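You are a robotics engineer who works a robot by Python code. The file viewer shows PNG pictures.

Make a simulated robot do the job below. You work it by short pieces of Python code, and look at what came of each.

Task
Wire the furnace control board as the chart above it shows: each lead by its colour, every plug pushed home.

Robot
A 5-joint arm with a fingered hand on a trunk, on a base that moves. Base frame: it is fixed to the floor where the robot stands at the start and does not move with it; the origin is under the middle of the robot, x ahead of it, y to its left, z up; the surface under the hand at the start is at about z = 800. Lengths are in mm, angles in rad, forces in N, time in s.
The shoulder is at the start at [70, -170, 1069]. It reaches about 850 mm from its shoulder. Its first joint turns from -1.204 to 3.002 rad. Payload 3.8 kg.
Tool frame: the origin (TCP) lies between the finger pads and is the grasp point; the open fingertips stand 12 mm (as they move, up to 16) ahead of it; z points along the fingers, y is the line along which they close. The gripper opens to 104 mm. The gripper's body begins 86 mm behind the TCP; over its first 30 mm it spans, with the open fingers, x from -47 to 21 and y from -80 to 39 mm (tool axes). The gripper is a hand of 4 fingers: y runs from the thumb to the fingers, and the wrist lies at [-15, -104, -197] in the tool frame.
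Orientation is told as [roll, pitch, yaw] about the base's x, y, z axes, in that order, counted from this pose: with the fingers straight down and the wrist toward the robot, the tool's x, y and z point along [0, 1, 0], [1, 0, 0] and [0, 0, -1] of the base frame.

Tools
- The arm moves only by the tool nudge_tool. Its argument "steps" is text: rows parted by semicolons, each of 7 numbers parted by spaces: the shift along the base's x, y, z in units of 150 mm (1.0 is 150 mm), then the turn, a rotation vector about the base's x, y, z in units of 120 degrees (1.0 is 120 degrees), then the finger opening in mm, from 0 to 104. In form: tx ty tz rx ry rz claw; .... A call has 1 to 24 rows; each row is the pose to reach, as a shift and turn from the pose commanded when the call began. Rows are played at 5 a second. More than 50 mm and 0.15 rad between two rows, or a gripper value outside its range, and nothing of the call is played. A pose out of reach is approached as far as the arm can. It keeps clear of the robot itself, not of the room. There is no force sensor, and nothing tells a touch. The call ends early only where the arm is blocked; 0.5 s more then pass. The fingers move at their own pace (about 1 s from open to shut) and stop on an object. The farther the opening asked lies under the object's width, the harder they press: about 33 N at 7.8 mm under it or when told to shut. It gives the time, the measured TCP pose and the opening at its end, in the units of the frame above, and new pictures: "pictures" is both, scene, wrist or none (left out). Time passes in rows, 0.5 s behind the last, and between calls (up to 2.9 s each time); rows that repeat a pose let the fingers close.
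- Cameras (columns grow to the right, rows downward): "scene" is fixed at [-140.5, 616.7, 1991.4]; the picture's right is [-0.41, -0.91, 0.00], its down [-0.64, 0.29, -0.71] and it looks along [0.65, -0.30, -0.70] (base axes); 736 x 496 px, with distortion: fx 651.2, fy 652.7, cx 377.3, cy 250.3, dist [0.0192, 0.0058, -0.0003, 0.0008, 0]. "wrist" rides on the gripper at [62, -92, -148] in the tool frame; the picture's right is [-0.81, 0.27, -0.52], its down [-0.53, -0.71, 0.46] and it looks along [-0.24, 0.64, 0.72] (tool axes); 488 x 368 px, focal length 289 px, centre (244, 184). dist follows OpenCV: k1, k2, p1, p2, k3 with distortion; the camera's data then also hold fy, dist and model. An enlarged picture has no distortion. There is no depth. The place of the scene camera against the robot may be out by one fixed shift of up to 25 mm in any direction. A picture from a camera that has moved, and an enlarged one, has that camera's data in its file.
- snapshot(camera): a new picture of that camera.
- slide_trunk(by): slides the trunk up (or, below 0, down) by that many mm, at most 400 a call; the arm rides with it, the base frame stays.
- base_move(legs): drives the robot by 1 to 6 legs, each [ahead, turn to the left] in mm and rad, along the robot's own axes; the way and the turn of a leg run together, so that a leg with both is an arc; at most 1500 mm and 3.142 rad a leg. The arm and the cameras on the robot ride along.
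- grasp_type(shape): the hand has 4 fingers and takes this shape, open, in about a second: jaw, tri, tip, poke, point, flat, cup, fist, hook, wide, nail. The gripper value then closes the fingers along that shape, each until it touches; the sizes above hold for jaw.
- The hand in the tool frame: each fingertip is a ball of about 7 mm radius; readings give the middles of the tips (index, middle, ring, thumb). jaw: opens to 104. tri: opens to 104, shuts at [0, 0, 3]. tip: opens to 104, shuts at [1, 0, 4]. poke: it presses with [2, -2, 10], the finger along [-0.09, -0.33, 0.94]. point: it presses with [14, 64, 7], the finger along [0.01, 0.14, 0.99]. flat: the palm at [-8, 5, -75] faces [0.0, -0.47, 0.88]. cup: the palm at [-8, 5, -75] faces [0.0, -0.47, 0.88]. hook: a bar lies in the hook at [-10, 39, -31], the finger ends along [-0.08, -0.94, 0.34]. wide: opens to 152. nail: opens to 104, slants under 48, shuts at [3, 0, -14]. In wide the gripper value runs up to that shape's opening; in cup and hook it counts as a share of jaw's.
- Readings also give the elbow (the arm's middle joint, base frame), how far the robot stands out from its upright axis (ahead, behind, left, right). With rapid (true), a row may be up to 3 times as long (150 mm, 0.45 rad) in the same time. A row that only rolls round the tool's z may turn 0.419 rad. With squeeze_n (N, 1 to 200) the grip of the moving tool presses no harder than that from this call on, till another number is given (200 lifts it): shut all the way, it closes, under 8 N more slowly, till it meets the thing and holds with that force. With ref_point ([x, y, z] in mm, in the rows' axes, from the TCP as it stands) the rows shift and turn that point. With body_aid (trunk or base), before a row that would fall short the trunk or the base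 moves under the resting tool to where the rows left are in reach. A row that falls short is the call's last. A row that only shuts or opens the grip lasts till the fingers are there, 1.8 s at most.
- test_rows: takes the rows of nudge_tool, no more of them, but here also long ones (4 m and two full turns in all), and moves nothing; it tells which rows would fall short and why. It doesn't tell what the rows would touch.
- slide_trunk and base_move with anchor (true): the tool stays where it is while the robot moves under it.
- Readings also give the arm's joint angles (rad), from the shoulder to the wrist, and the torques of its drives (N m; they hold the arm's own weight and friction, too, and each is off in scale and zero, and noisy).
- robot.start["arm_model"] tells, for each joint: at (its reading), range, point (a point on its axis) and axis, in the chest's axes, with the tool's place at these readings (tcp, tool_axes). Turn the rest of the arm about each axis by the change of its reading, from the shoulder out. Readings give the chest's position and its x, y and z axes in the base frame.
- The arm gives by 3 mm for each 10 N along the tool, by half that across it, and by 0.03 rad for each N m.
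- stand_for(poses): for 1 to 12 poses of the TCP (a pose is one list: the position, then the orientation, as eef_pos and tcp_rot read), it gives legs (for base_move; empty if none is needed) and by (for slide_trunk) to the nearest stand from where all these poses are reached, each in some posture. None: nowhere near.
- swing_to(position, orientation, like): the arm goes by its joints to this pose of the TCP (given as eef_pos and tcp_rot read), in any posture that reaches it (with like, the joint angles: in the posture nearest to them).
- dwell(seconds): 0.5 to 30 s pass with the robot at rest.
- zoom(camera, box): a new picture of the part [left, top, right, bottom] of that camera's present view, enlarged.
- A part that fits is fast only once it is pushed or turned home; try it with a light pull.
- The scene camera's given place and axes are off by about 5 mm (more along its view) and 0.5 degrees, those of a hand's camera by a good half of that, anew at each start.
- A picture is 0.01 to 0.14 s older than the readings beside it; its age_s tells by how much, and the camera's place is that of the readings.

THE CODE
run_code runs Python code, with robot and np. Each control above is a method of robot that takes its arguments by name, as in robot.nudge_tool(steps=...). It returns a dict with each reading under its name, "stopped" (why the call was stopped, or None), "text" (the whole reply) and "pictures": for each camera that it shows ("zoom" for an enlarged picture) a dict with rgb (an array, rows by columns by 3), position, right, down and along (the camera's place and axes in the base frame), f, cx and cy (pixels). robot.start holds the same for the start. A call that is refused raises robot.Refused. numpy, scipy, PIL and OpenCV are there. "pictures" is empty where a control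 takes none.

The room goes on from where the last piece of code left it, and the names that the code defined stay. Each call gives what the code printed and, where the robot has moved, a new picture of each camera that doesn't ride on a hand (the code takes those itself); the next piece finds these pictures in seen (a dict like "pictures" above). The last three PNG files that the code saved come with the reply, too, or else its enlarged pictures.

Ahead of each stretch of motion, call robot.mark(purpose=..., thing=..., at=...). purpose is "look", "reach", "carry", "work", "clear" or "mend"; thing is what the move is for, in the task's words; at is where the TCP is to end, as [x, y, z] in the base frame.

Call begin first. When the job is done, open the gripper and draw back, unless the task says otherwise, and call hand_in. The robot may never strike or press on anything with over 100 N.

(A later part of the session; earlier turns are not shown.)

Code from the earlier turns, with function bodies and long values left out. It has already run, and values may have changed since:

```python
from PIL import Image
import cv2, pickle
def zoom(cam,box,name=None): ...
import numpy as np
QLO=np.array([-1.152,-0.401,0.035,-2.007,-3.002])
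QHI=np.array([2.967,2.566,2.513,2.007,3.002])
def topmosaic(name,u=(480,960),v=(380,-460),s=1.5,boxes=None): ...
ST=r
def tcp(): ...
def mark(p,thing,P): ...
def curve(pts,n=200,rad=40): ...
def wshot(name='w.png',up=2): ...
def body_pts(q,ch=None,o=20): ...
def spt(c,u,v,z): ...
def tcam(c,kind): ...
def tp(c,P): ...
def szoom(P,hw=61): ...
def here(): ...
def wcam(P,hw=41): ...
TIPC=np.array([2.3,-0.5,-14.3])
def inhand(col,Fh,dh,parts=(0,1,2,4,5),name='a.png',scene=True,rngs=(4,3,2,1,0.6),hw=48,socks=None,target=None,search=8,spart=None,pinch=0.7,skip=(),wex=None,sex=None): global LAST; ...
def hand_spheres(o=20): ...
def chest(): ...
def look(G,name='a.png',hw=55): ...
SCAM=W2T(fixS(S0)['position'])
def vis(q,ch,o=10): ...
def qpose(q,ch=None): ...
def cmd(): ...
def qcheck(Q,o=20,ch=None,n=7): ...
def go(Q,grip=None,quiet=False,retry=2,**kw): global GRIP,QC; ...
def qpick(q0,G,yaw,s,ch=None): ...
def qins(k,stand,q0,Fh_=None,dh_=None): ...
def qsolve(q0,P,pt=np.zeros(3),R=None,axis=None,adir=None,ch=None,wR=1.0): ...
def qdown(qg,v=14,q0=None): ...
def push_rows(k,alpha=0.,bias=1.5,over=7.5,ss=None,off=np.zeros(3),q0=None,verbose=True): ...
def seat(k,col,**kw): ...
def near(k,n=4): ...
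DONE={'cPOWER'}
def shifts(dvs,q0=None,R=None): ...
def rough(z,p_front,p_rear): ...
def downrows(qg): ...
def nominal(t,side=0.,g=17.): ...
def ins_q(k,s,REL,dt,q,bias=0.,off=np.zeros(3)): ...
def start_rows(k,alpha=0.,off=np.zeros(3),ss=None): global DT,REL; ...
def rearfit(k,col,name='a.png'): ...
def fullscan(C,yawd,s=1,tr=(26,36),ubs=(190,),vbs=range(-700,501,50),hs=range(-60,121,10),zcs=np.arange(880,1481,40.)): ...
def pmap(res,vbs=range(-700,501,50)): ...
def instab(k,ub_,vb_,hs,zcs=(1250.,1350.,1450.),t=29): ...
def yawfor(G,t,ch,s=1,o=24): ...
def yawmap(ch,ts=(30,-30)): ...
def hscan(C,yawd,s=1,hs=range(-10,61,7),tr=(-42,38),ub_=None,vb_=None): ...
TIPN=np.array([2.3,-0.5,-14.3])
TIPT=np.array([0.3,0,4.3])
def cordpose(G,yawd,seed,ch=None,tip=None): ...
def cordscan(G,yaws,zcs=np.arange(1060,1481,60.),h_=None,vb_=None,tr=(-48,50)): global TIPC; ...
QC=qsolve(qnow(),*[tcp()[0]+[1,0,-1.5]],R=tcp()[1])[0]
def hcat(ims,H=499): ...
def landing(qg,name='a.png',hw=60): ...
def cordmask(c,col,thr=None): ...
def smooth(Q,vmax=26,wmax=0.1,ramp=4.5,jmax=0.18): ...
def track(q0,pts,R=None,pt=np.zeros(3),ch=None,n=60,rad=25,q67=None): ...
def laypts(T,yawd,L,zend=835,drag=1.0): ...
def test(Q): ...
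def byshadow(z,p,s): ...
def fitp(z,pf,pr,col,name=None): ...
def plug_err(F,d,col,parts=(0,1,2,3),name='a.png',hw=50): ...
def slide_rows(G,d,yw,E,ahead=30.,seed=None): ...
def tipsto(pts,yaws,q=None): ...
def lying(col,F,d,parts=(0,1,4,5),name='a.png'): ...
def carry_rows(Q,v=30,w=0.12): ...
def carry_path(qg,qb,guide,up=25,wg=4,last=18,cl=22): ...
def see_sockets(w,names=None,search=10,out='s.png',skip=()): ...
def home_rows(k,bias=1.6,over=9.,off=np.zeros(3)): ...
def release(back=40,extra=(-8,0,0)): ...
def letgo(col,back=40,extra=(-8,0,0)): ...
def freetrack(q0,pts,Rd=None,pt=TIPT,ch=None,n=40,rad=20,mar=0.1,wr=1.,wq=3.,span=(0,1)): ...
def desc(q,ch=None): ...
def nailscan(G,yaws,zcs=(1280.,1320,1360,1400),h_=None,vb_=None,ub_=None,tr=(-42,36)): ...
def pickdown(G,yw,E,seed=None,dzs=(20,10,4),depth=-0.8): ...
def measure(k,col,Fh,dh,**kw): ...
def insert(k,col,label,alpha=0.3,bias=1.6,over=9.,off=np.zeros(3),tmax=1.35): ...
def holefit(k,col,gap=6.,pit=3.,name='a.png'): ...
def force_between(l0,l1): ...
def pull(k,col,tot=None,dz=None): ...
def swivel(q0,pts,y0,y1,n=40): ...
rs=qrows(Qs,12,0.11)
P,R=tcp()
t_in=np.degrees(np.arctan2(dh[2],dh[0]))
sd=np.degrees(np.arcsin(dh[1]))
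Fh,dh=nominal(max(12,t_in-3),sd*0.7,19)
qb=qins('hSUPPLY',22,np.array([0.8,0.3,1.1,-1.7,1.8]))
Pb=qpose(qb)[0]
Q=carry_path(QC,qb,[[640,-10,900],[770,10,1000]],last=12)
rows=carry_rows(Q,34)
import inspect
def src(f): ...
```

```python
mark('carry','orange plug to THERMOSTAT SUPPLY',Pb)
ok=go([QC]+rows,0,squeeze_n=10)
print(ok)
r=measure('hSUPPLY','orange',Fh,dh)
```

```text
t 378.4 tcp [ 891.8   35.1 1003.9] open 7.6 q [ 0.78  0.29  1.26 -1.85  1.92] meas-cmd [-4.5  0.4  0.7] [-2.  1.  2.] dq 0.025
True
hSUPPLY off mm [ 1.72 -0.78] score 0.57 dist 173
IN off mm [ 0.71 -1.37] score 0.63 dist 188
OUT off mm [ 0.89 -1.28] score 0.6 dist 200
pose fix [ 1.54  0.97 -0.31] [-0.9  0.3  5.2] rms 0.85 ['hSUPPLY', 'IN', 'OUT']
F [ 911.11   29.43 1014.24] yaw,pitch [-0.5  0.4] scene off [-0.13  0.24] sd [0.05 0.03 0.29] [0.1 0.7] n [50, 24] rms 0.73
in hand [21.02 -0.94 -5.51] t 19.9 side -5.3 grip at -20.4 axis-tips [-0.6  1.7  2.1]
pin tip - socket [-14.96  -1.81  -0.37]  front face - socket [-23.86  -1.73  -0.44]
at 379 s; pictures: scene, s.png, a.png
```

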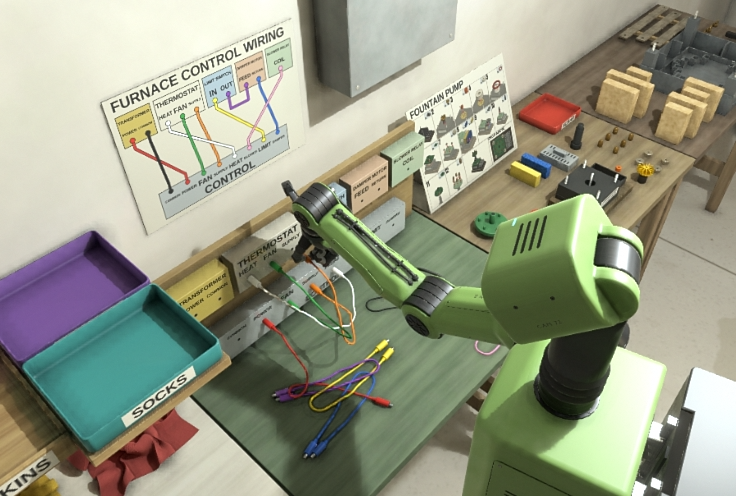

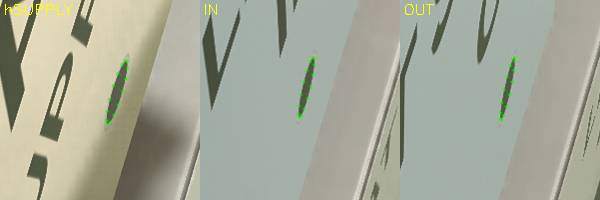

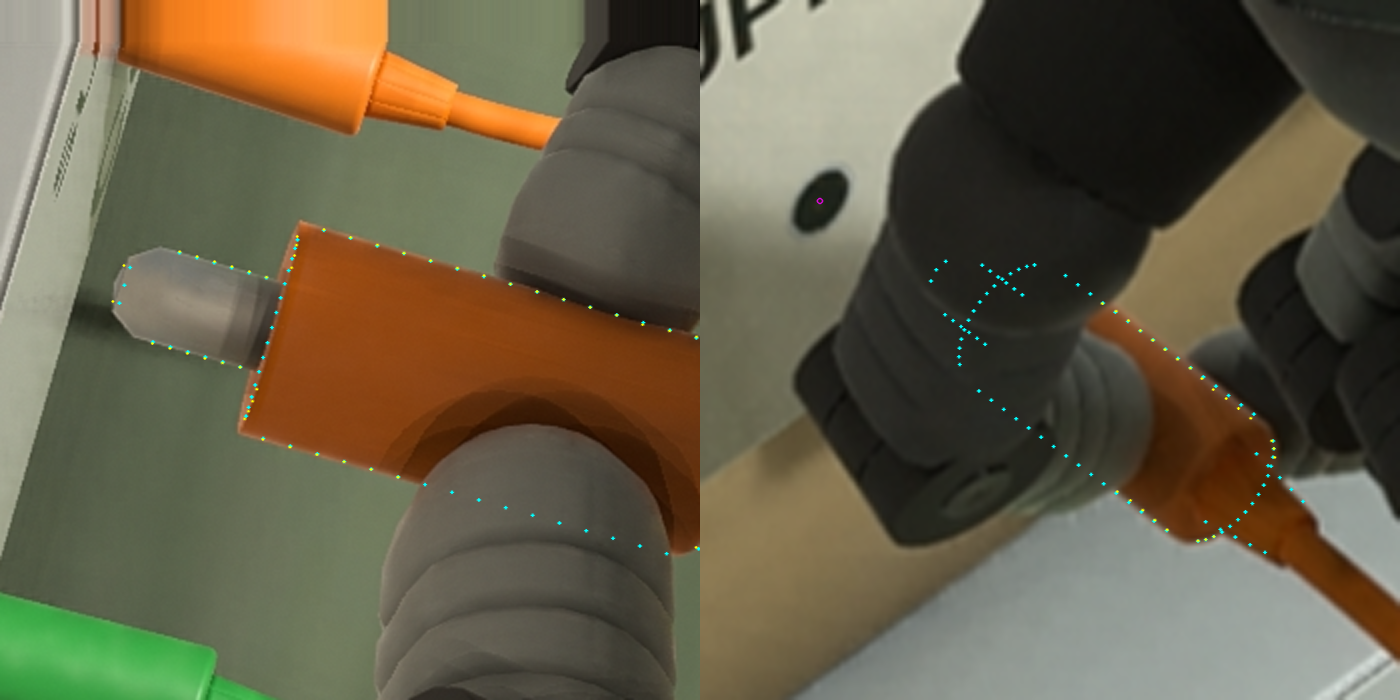

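```python
g=insert('hSUPPLY','orange','THERMOSTAT SUPPLY',alpha=0.3,bias=1.0,over=8.)
print(g)
```

```text
at flush {'dev': (9, 1), 'back': (51, 1), 'wall': (44, 12)} margin 0.19
t 380.6 tcp [ 911.5   37.5 1003. ] open 7.6 q [ 0.85  0.29  1.13 -1.78  1.9 ] meas-cmd [-4.   1.1 -0.8] [-2.  1. -0.] dq 0.025
torque at start 0.68
t 382.2 tcp [ 919.3   38.9 1004.1] open 5.7 q [ 0.88  0.29  1.05 -1.74  1.89] meas-cmd [-8.7  2.8 -0.6] [-4.  2. -0.] dq 0.042
torque 2.51
hSUPPLY front face - socket [ 0.18  0.21 -0.15] n 29
0.1802705101067473
at 382 s; pictures: scene, c.png, b.png, a.png
```

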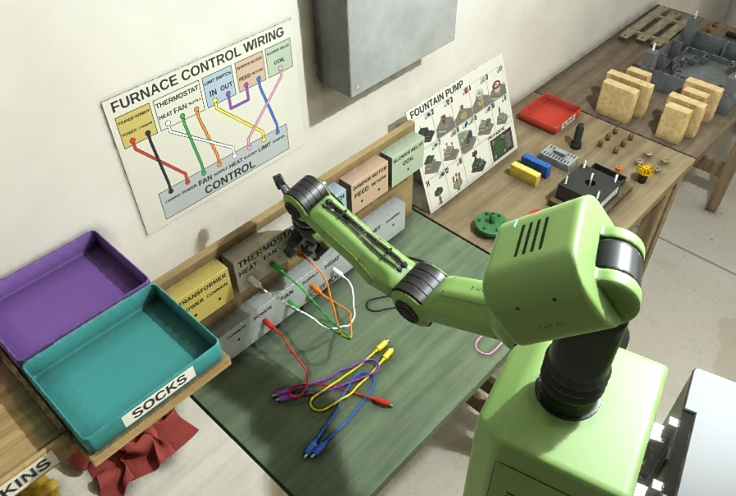

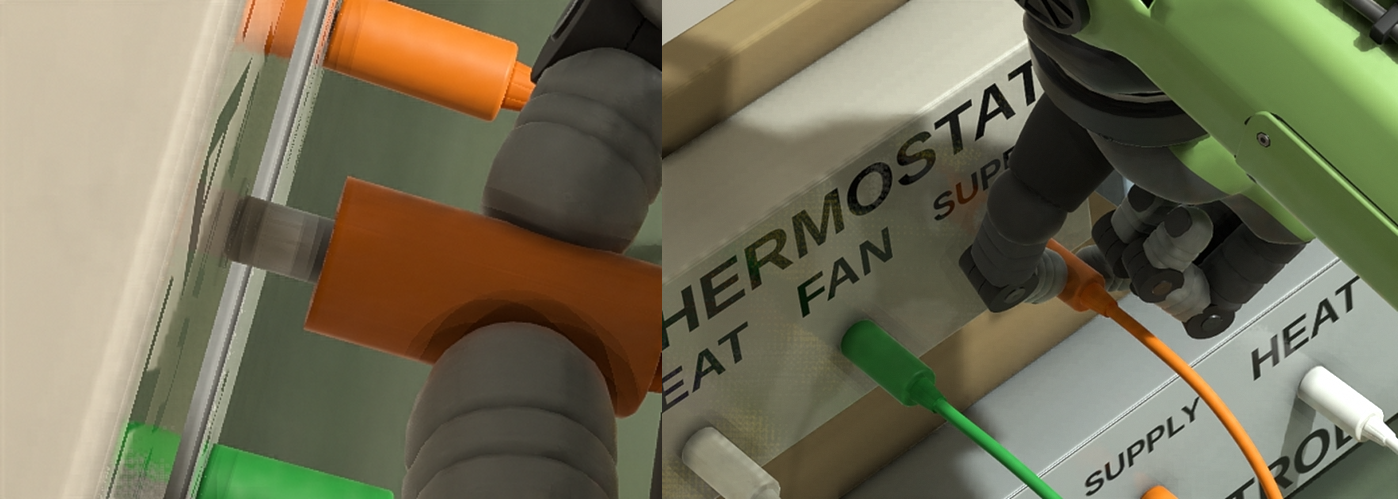

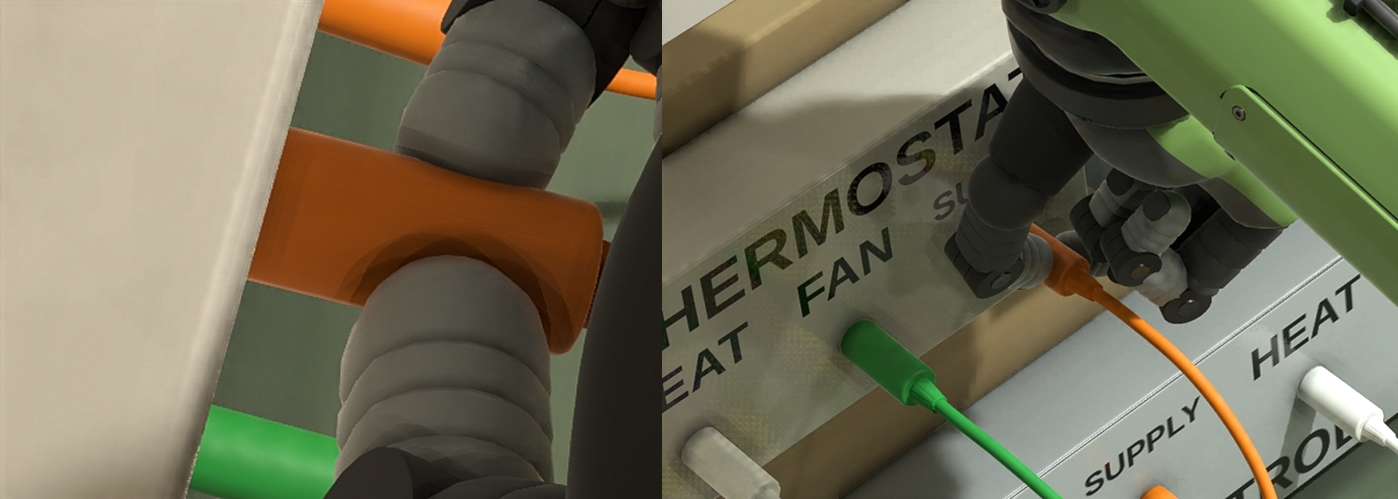

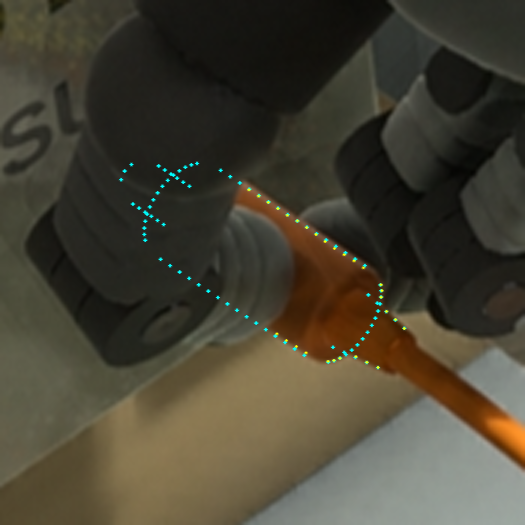

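```python
rearfit('hFAN','green',None); rearfit('hHEAT','white',None)
g=pull('hSUPPLY','orange'); print(g)
```

```text
hFAN front face - socket [ 0.53  0.18 -0.14] n 44
hHEAT front face - socket [-0.72  0.19 -0.05] n 44
t 383.4 tcp [ 915.8   37.  1005.5] open 6.7 q [ 0.86  0.29  1.12 -1.78  1.9 ] meas-cmd [ 0.4 -1.   0.9] [-3. -4.  2.] dq 0.013
wrist torque -0.91
hSUPPLY front face - socket [ 1.48  0.36 -0.24] n 29
1.4853895530671197
at 383 s; pictures: scene, a.png
```

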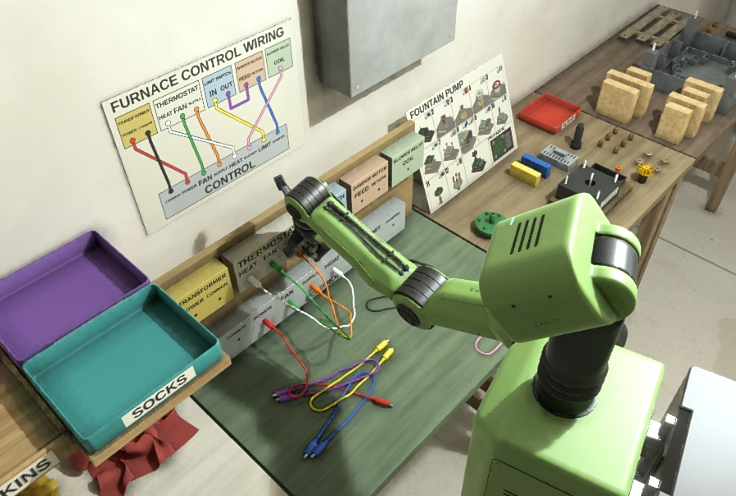

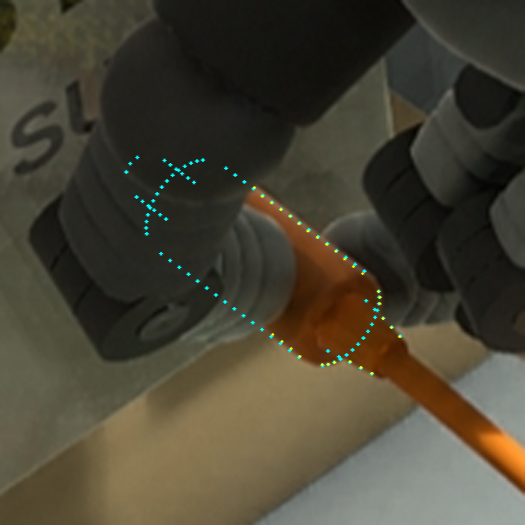

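```python
DONE.add('hSUPPLY')
letgo('orange',42,(-22,0,0))
im=topmosaic('top.png')
rearfit('hSUPPLY','orange','a.png')
```

```text
{'dev': (52, 1)} 0.1
t 385.5 tcp [ 874.9   17.8 1038.4] open 24.0 q [ 0.7   0.34  1.5  -1.91  1.89] meas-cmd [-4.  -1.9 -1.2] [-3. -6.  1.] dq 0.017
hSUPPLY front face - socket [ 1.28  0.12 -0.11] n 44
at 386 s; pictures: scene, top.png, a.png
```

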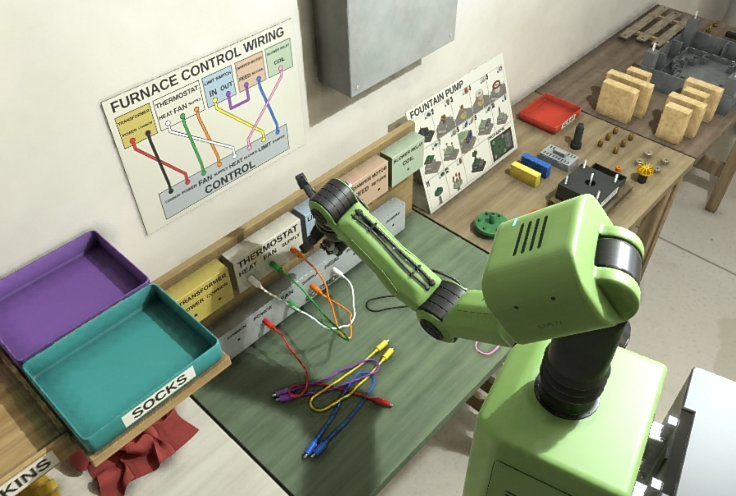

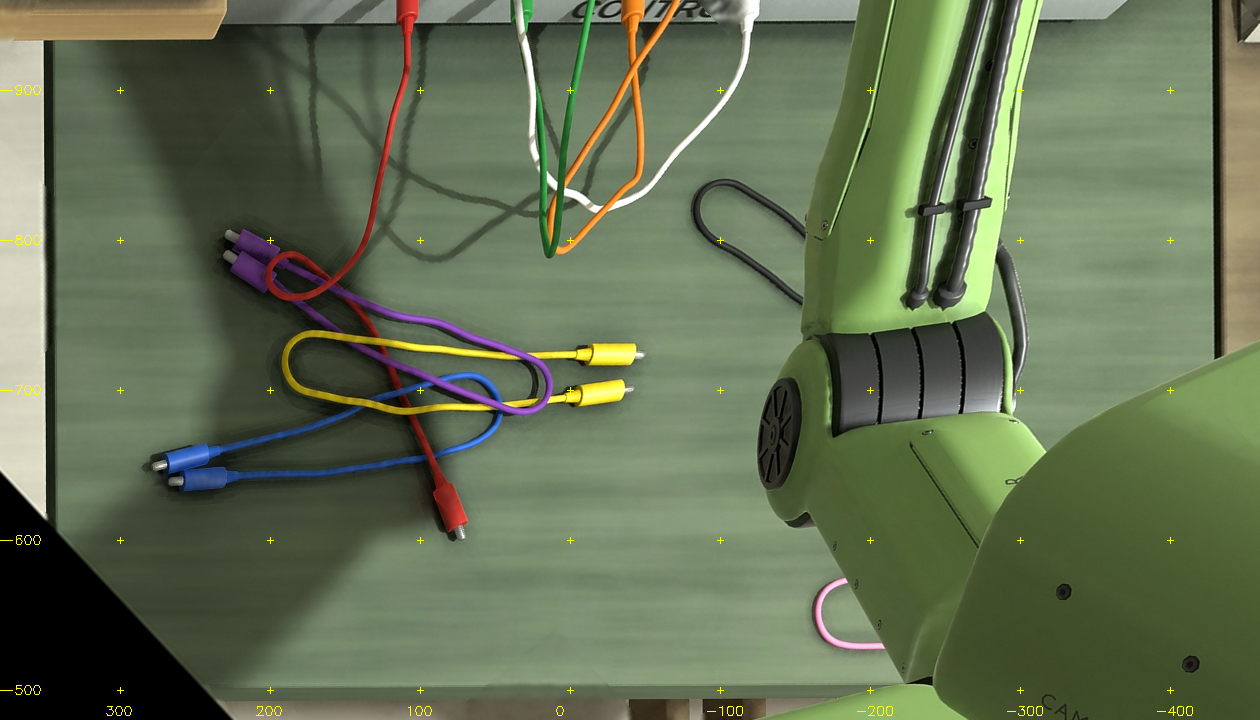

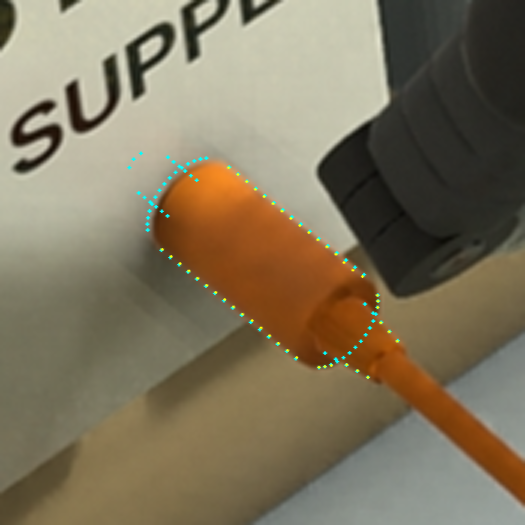

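```python
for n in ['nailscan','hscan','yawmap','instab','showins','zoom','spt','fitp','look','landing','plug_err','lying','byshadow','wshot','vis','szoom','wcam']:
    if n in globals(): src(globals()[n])
z=zoom('scene',[262,325,412,468]); Image.fromarray(z['rgb']).save('a.png'); print(z['rgb'].shape)
```

```text
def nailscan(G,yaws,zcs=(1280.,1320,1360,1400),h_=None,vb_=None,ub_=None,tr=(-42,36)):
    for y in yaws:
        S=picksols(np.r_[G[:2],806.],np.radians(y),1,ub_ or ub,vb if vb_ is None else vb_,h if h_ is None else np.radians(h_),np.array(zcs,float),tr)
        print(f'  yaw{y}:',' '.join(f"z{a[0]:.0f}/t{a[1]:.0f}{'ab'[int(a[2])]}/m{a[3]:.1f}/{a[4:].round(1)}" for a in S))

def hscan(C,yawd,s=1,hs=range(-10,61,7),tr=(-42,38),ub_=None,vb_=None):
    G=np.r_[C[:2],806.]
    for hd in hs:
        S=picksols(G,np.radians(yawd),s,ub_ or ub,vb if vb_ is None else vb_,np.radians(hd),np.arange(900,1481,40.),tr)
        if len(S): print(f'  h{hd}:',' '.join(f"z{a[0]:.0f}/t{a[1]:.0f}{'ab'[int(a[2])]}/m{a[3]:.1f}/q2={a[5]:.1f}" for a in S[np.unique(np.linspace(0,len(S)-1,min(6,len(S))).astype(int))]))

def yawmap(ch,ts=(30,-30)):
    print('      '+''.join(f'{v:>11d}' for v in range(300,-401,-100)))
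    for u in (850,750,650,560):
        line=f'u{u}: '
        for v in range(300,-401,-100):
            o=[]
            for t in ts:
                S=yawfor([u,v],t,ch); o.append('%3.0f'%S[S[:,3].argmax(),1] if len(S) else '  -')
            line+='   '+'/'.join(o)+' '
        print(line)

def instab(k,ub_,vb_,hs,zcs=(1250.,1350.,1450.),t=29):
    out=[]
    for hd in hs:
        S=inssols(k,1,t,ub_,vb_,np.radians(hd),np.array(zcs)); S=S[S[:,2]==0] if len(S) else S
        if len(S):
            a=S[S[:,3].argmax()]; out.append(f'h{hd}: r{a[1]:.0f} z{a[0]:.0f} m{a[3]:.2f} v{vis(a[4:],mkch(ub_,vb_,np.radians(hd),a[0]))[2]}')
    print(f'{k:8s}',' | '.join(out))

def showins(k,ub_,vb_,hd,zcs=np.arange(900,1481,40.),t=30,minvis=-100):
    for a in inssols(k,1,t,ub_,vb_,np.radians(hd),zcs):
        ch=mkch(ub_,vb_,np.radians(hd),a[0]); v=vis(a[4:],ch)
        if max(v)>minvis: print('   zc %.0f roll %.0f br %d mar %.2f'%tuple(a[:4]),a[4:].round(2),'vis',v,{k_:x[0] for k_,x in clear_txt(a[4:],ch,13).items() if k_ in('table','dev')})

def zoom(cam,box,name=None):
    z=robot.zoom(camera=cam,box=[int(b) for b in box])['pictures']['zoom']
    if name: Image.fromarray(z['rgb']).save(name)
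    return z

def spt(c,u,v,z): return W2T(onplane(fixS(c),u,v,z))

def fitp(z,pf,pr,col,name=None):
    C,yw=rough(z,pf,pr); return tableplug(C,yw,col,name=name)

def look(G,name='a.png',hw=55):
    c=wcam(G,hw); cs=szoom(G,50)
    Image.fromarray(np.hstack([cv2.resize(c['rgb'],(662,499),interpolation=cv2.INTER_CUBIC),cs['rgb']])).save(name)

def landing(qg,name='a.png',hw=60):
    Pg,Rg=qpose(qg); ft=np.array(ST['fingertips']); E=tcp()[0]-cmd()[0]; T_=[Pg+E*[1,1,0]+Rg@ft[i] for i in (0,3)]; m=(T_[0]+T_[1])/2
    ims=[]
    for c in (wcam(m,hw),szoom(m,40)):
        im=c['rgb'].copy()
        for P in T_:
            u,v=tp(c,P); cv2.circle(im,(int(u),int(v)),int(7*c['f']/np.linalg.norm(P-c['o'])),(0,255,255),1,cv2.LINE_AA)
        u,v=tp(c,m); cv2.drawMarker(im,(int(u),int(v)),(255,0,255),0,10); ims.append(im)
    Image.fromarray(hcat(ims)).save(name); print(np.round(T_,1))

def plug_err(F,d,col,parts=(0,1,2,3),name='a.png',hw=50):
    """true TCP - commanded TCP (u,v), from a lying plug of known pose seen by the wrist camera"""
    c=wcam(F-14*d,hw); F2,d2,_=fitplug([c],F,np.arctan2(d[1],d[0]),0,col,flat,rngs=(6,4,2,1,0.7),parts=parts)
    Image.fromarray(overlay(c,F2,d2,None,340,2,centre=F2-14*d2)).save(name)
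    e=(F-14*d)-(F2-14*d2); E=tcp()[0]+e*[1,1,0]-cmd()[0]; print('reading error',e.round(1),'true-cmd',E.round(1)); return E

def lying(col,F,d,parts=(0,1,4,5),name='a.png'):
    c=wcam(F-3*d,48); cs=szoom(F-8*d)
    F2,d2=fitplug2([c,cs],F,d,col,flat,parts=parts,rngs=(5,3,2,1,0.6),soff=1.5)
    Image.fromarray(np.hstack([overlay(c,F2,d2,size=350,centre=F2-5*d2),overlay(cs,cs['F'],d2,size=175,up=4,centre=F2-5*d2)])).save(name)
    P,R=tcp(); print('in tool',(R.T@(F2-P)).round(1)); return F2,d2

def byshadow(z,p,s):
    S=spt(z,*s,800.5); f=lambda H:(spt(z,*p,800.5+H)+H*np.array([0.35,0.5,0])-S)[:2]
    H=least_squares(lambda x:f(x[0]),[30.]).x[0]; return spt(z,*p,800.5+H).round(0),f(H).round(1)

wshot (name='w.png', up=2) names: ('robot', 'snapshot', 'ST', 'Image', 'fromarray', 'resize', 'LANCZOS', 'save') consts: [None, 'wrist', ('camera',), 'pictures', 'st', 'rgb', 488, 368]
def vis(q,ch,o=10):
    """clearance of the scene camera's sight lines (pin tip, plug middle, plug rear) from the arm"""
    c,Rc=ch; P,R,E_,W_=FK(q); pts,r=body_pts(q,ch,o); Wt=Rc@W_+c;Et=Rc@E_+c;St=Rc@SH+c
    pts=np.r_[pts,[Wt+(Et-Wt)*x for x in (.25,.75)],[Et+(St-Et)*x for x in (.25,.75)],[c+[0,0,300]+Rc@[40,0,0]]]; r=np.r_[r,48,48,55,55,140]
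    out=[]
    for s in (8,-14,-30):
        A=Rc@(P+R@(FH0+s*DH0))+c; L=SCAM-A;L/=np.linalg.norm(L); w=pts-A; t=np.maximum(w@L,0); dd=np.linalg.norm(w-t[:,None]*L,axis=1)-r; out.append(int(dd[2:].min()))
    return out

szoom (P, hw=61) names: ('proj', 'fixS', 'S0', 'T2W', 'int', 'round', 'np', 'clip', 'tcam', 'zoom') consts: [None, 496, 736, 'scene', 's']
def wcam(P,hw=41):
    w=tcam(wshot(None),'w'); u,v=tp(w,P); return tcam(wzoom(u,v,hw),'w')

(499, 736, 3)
at 386 s; pictures: a.png
```

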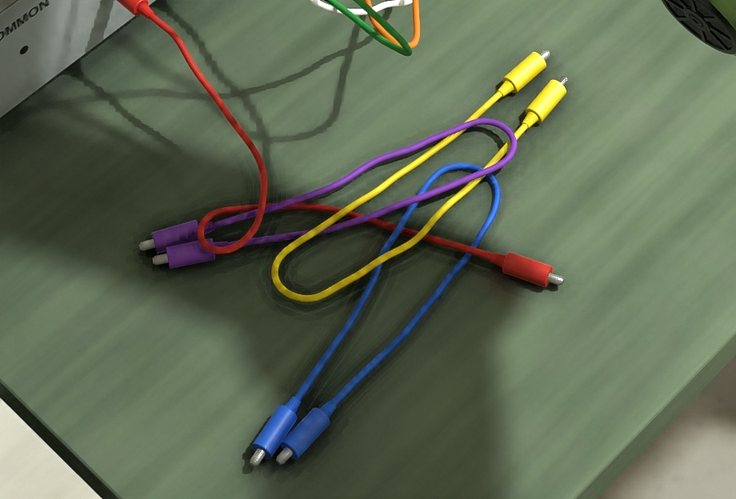

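```python
z1=zoom('scene',[268,360,358,422]); Image.fromarray(cv2.resize(z1['rgb'],None,fx=1.6,fy=1.6,interpolation=cv2.INTER_CUBIC)).save('a.png')
z2=zoom('scene',[315,335,405,415]); Image.fromarray(cv2.resize(z2['rgb'],None,fx=1.6,fy=1.6,interpolation=cv2.INTER_CUBIC)).save('b.png')
w=wshot('c.png')
```

```text
at 386 s; pictures: a.png, b.png, c.png
```

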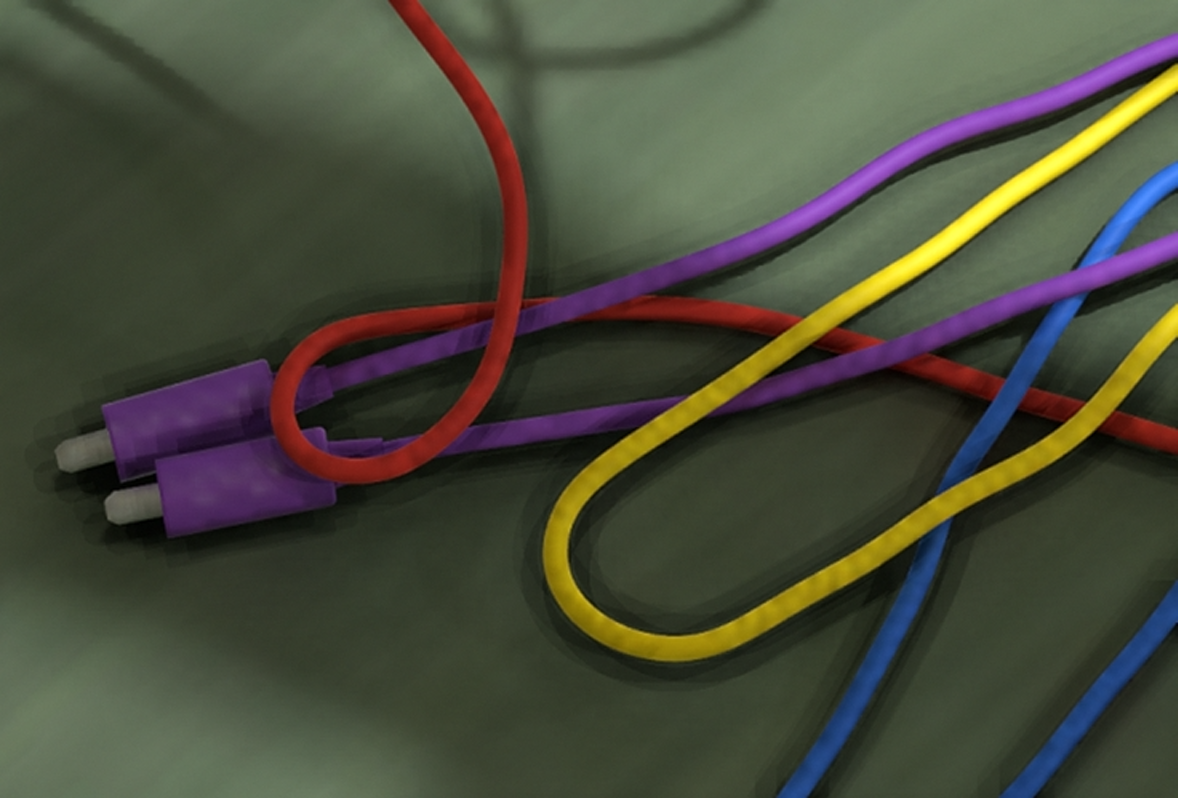

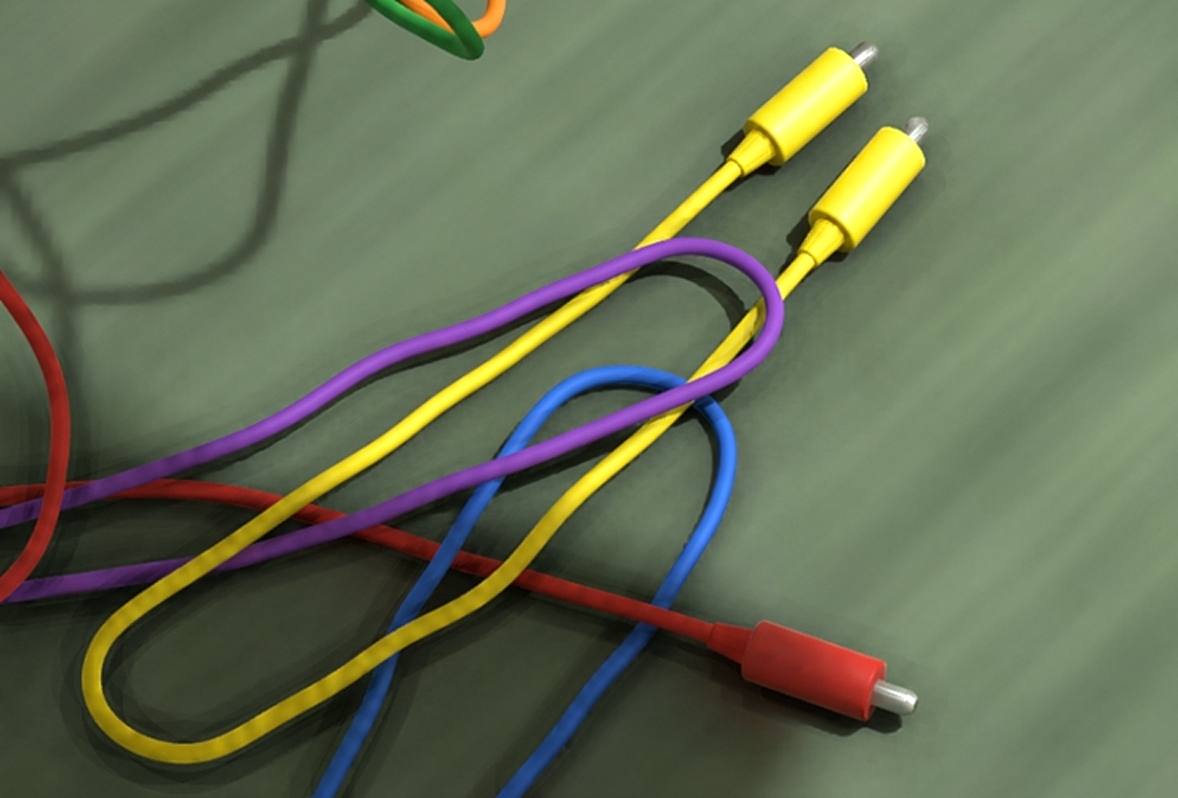

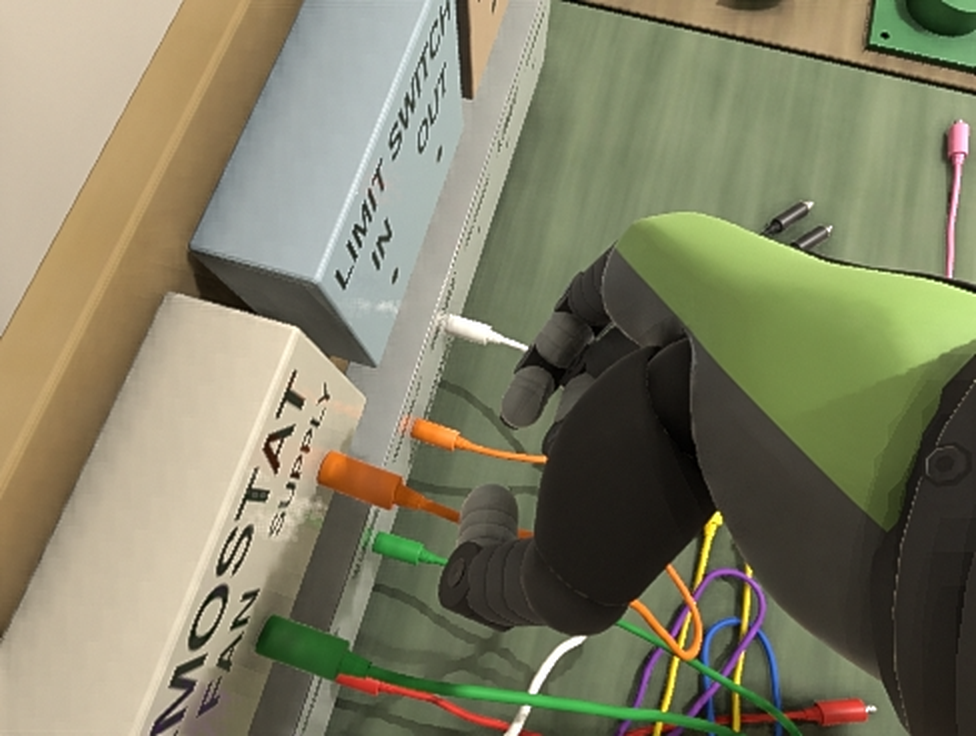

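```python
ub,vb,h,zc=here(); print(here())
z=zoom('scene',[350,270,430,324],'a.png'); ZB=z
yawmap(chest(),ts=(36,20,-20,-40))
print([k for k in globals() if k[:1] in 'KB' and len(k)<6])
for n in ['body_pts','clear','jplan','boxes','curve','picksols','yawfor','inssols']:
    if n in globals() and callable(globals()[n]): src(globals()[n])
print(np.round(ST['fingertips'],1),TIPN,TIPC,TIPT,QLO,QHI)
```

```text
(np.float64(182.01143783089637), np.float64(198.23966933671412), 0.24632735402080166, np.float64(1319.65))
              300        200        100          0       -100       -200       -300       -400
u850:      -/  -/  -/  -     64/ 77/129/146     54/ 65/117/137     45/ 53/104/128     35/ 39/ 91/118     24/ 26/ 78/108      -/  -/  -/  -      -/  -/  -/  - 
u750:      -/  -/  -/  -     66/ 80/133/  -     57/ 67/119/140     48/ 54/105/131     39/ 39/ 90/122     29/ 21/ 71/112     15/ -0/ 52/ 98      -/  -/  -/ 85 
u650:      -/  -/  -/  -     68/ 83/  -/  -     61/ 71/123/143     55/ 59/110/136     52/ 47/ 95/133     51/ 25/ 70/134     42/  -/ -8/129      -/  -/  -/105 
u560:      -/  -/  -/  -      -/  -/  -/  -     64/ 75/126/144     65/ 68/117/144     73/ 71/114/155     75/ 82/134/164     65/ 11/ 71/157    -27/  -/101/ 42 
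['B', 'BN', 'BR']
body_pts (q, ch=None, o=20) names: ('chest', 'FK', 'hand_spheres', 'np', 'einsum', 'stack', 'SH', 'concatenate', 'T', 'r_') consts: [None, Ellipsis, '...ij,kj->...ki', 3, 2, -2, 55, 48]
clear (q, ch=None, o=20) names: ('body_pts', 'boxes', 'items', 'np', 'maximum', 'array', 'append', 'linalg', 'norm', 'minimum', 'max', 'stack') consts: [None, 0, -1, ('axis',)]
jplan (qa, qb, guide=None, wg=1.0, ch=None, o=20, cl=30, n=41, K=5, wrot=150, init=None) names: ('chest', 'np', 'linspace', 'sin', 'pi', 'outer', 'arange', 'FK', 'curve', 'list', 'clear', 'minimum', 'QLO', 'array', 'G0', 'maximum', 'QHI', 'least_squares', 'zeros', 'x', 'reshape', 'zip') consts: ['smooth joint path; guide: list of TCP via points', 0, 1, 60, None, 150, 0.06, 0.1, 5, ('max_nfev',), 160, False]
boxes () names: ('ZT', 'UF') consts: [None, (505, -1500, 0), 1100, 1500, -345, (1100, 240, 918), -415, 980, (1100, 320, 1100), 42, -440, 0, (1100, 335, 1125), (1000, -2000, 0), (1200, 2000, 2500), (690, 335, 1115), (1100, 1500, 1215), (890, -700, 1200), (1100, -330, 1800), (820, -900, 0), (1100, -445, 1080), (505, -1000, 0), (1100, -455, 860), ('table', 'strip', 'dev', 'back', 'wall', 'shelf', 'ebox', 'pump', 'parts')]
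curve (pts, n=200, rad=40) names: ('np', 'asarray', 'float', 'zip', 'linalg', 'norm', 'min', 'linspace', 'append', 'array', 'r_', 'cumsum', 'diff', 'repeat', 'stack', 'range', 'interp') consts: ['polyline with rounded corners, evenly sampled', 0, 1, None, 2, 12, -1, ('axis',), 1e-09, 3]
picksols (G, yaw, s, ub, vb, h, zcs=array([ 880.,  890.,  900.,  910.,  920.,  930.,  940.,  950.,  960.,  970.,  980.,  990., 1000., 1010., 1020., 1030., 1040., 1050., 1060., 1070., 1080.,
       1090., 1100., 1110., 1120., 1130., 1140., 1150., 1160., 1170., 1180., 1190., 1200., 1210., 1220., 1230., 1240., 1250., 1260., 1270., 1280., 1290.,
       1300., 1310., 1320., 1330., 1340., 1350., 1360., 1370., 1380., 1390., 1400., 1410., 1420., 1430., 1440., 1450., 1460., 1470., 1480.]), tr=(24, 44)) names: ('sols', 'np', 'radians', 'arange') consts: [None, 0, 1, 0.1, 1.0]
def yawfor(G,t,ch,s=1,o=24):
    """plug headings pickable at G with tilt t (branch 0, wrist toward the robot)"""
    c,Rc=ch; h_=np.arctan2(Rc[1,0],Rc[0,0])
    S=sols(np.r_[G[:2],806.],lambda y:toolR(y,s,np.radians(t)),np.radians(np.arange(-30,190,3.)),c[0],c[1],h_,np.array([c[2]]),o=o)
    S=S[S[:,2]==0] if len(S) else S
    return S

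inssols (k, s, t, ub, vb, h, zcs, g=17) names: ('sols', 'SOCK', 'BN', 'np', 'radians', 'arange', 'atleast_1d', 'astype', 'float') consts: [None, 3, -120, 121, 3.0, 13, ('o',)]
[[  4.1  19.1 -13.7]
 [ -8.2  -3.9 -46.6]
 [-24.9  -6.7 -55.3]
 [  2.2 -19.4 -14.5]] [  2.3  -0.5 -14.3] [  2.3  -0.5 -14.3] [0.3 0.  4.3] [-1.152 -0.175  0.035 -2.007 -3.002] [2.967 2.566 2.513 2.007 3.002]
at 386 s; pictures: a.png
```

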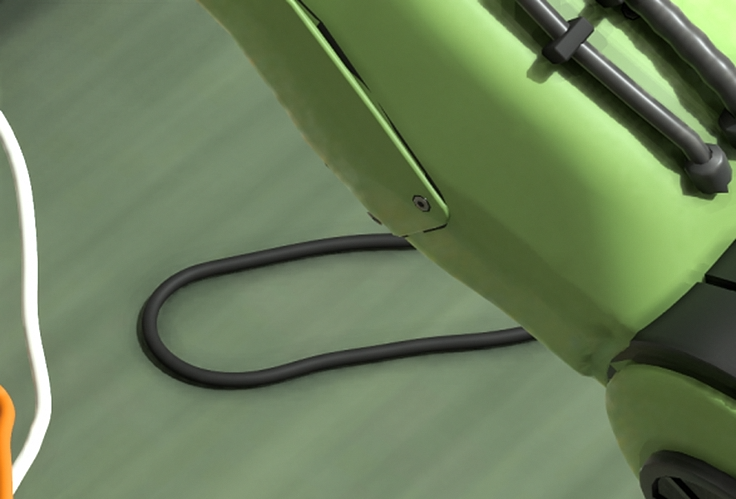

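```python
far=[(405,241),(350,243),(300,251),(250,261),(200,271),(165,288),(150,320)]
nearS=[(160,352),(190,375),(230,381),(280,373),(330,359),(400,348),(460,341),(525,335)]
BF=np.array([spt(ZB,*p,802.7) for p in far]); BNr=np.array([spt(ZB,*p,802.7) for p in nearS])
print(BF[:,:2].round(1).tolist()); print(BNr[:,:2].round(1).tolist())
for A in (BF,BNr):
    d=np.diff(A[:,:2],axis=0); print(np.degrees(np.arctan2(d[:,1],d[:,0])).round(0))
nailscan([778,-130],[52,70,90,105,112],zcs=(1320.,1360,1400),tr=(-45,38))
```

```text
[[806.1, -159.0], [816.4, -148.5], [824.2, -137.4], [831.5, -125.8], [838.7, -114.2], [841.4, -103.6], [836.6, -92.9]]
[[827.0, -86.8], [815.9, -86.5], [806.8, -92.1], [799.2, -103.0], [792.9, -115.3], [782.0, -130.6], [772.2, -143.1], [761.1, -156.2]]
[ 46.  55.  58.  58.  76. 114.]
[ 178. -148. -125. -117. -125. -128. -130.]
  yaw52: z1320/t-1a/m0.7/[ 0.2  0.5  1.3 -1.1  0.9] z1360/t2a/m0.7/[ 0.2  0.5  1.2 -0.9  0.9] z1400/t6a/m0.6/[ 0.2  0.5  0.9 -0.7  1. ]
  yaw70: z1320/t-12a/m0.7/[ 0.2  0.5  1.3 -1.   0.6] z1360/t-10a/m0.7/[ 0.2  0.5  1.1 -0.9  0.6] z1400/t-7a/m0.6/[ 0.2  0.4  0.9 -0.7  0.6]
  yaw90: z1320/t-23a/m0.7/[ 0.1  0.5  1.3 -0.9  0.2] z1360/t-21a/m0.6/[ 0.2  0.5  1.2 -0.8  0.2] z1400/t-19a/m0.6/[ 0.2  0.4  1.  -0.6  0.2]
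  yaw105: z1320/t-32a/m0.7/[ 0.1  0.5  1.4 -0.8 -0.1] z1360/t-30a/m0.7/[ 0.1  0.5  1.2 -0.6 -0.1] z1400/t-29a/m0.6/[ 0.2  0.4  1.  -0.5 -0.1]
  yaw112: z1320/t-36a/m0.7/[ 0.   0.5  1.4 -0.7 -0.2] z1360/t-35a/m0.7/[ 0.1  0.5  1.2 -0.5 -0.2] z1400/t-34a/m0.6/[ 0.1  0.4  1.  -0.4 -0.2]
at 386 s; pictures: none, as the robot has not moved
```

```python
ZL=zoom('scene',[236,236,386,356]); im=cv2.resize(ZL['rgb'],None,fx=2,fy=2,interpolation=cv2.INTER_CUBIC)
for x in range(0,im.shape[1],100):
    cv2.putText(im,str(x//2),(x+2,12),0,0.4,(0,255,255),1); 
    for y in range(0,im.shape[0],100): cv2.drawMarker(im,(x,y),(0,255,255),0,5)
for y in range(100,im.shape[0],100): cv2.putText(im,str(y//2),(2,y-3),0,0.4,(0,255,255),1)
Image.fromarray(im).save('a.png'); print(im.shape,SCAM)
```

```text
(998, 1472, 3) [ 105.098  632.644 2000.933]
at 386 s; pictures: a.png
```

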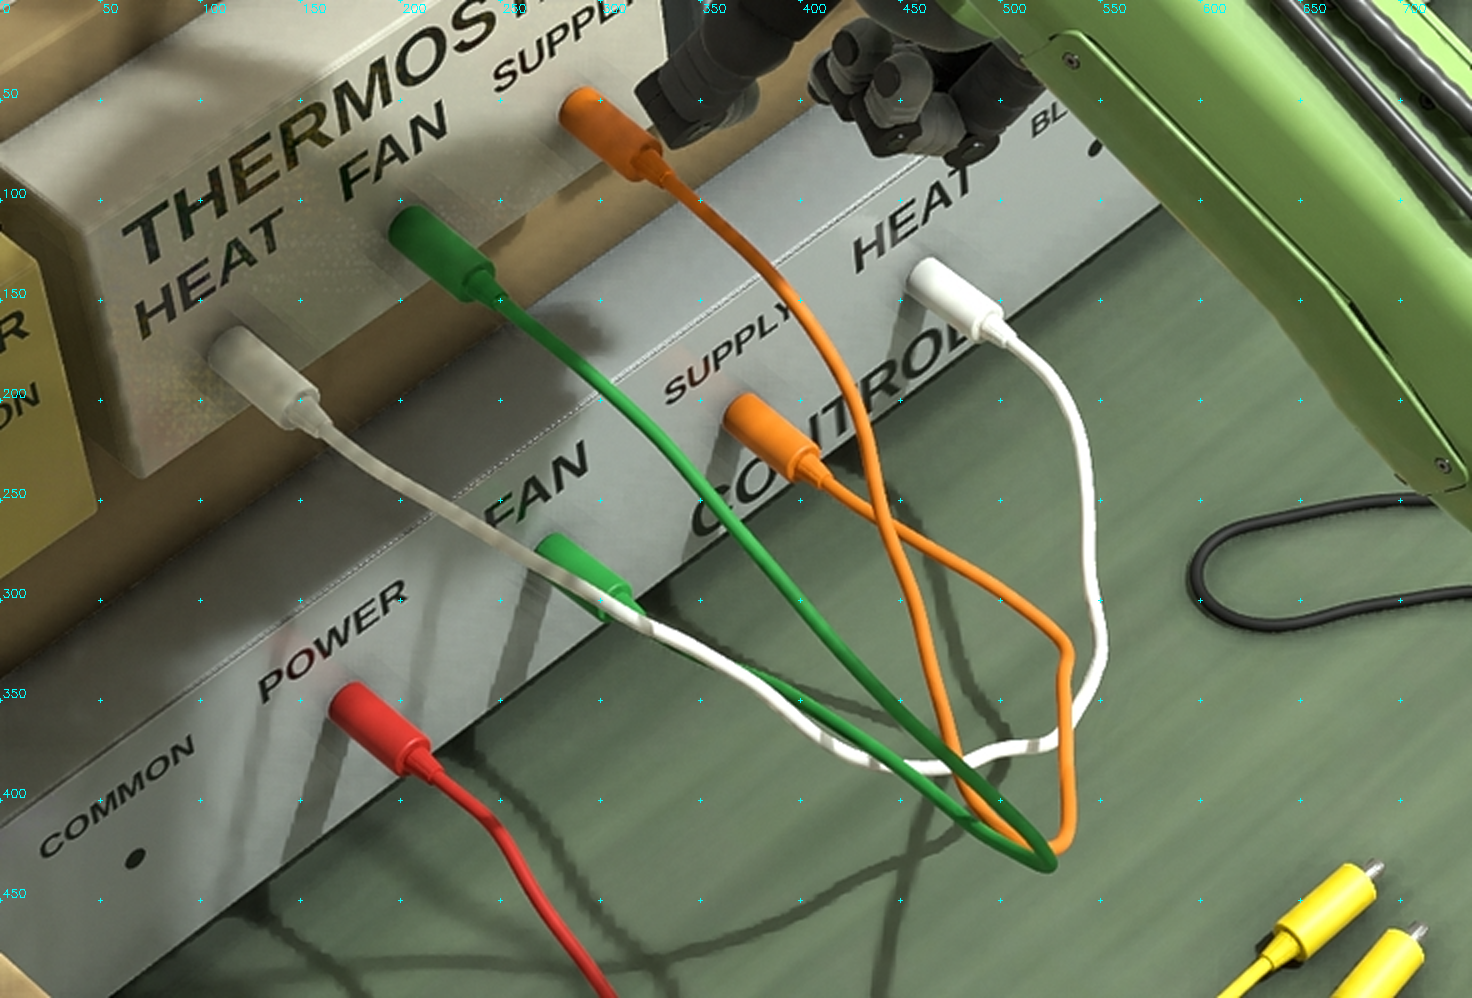

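```python
def poly(z,L,n=60): return curve([spt(z,*p) for p in L],n,10)
CORDS={'white':poly(ZL,[(460,138,865),(505,169,865),(530,190,863),(542,225,860),(546,280,856),(551,325,855),(535,360,856),(500,375,859),(465,384,864),(420,375,875),(375,340,905),(320,310,935),(240,262,985),(165,217,1014),(115,175,1015)]),
'orange':poly(ZL,[(370,205,865),(413,242,865),(450,267,865),(500,295,866),(533,325,868),(533,370,870),(535,412,872),(520,425,880),(485,400,890),(470,355,910),(455,290,935),(430,210,975),(395,145,1003),(337,92,1014),(290,53,1015)]),
'green':poly(ZL,[(276,276,865),(322,307,865),(400,350,868),(470,400,872),(523,432,885),(490,390,905),(430,330,935),(370,260,970),(320,200,1000),(253,152,1014),(205,113,1015)])}
for k,C in CORDS.items(): print(k,'len',np.linalg.norm(np.diff(C,axis=0),axis=1).sum().round(0),C[::6].round(0).astype(int).tolist())
def cordclear(Q,o=24,ch=None):
    Q=np.atleast_2d(Q); out={}
    for i,q in enumerate(Q):
        pts,r=body_pts(q,ch,o)
        for k,C in CORDS.items():
            d=(np.linalg.norm(pts[:,None]-C[None],axis=2)-r[:,None]).min()-2
            if k not in out or d<out[k][0]: out[k]=(int(d),i)
    return out
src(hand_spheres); hs=hand_spheres(24); print(np.round(hs[0],0).tolist(),np.round(hs[1],0).tolist()) if isinstance(hs,tuple) else print(np.round(hs,0).tolist())
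GB=np.array([784.,-128.,805.0]); ya=np.radians(21); 
q1,t1=qpick(np.array([0,0.5,1.4,-0.7,-0.2]),GB,np.radians(111),1); q2,t2=qpick(q1,GB,np.radians(54),1)
print(desc(q1),t1,cordclear(q1)); print(desc(q2),t2,cordclear(q2))
```

```text
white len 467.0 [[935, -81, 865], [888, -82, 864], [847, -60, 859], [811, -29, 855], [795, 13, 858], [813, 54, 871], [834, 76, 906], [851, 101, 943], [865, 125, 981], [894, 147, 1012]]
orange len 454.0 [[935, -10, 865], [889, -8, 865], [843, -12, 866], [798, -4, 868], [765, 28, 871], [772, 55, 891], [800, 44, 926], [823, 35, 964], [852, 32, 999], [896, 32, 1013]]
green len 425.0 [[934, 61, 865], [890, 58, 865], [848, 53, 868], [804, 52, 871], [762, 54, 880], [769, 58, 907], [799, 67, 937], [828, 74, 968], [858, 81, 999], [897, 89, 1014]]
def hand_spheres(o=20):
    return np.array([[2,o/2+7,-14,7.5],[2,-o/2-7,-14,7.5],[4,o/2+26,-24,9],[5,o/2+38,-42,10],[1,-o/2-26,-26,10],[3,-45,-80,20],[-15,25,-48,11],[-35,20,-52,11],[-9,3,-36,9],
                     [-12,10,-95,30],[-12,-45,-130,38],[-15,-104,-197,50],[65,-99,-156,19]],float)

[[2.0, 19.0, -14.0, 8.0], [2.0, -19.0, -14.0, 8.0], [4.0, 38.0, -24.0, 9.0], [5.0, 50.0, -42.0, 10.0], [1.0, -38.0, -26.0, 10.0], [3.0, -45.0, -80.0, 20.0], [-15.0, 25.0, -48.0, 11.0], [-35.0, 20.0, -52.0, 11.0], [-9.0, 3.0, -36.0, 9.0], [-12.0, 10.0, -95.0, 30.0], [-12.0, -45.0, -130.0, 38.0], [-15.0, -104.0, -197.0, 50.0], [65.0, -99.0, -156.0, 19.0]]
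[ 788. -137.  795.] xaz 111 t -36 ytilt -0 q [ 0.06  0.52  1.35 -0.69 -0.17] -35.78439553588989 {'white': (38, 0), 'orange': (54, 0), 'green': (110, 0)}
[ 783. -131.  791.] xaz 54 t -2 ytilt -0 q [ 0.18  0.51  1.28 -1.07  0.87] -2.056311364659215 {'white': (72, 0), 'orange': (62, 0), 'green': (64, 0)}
at 386 s; pictures: none, as the robot has not moved
```

```python
Pm,Rm=tcp()
w=tcam(wshot(None),'w')
def toolpix(c,p): return tp(c,Pm+Rm@np.array(p,float))
c1=wcam(Pm+Rm@np.array([2,0,-18.]),75); c2=szoom(Pm+Rm@np.array([0,0,-20.]),30)
ims=[]
for c in (c1,c2):
    im=cv2.resize(c['rgb'],None,fx=2,fy=2,interpolation=cv2.INTER_CUBIC) if c is c1 else cv2.resize(c['rgb'],None,fx=1.3,fy=1.3,interpolation=cv2.INTER_CUBIC)
    s=2 if c is c1 else 1.3; im=np.clip((im/255.)**0.6*255,0,255).astype(np.uint8)
    xs=10 if c is c1 else -6
    for y in (-50,-40,-30,-20,20,30,40,50):
        for zz in (-7,-14,-21,-28):
            u,v=toolpix(c,[xs,y,zz]); cv2.circle(im,(int(u*s),int(v*s)),2,(255,0,0) if zz==-7 else (255,255,0),-1)
        cv2.putText(im,str(y),(int(u*s)+3,int(v*s)),0,0.4,(0,255,255),1)
    ims.append(im)
Image.fromarray(ims[0]).save('a.png'); Image.fromarray(ims[1]).save('b.png')
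```

```text
at 386 s; pictures: a.png, b.png
```

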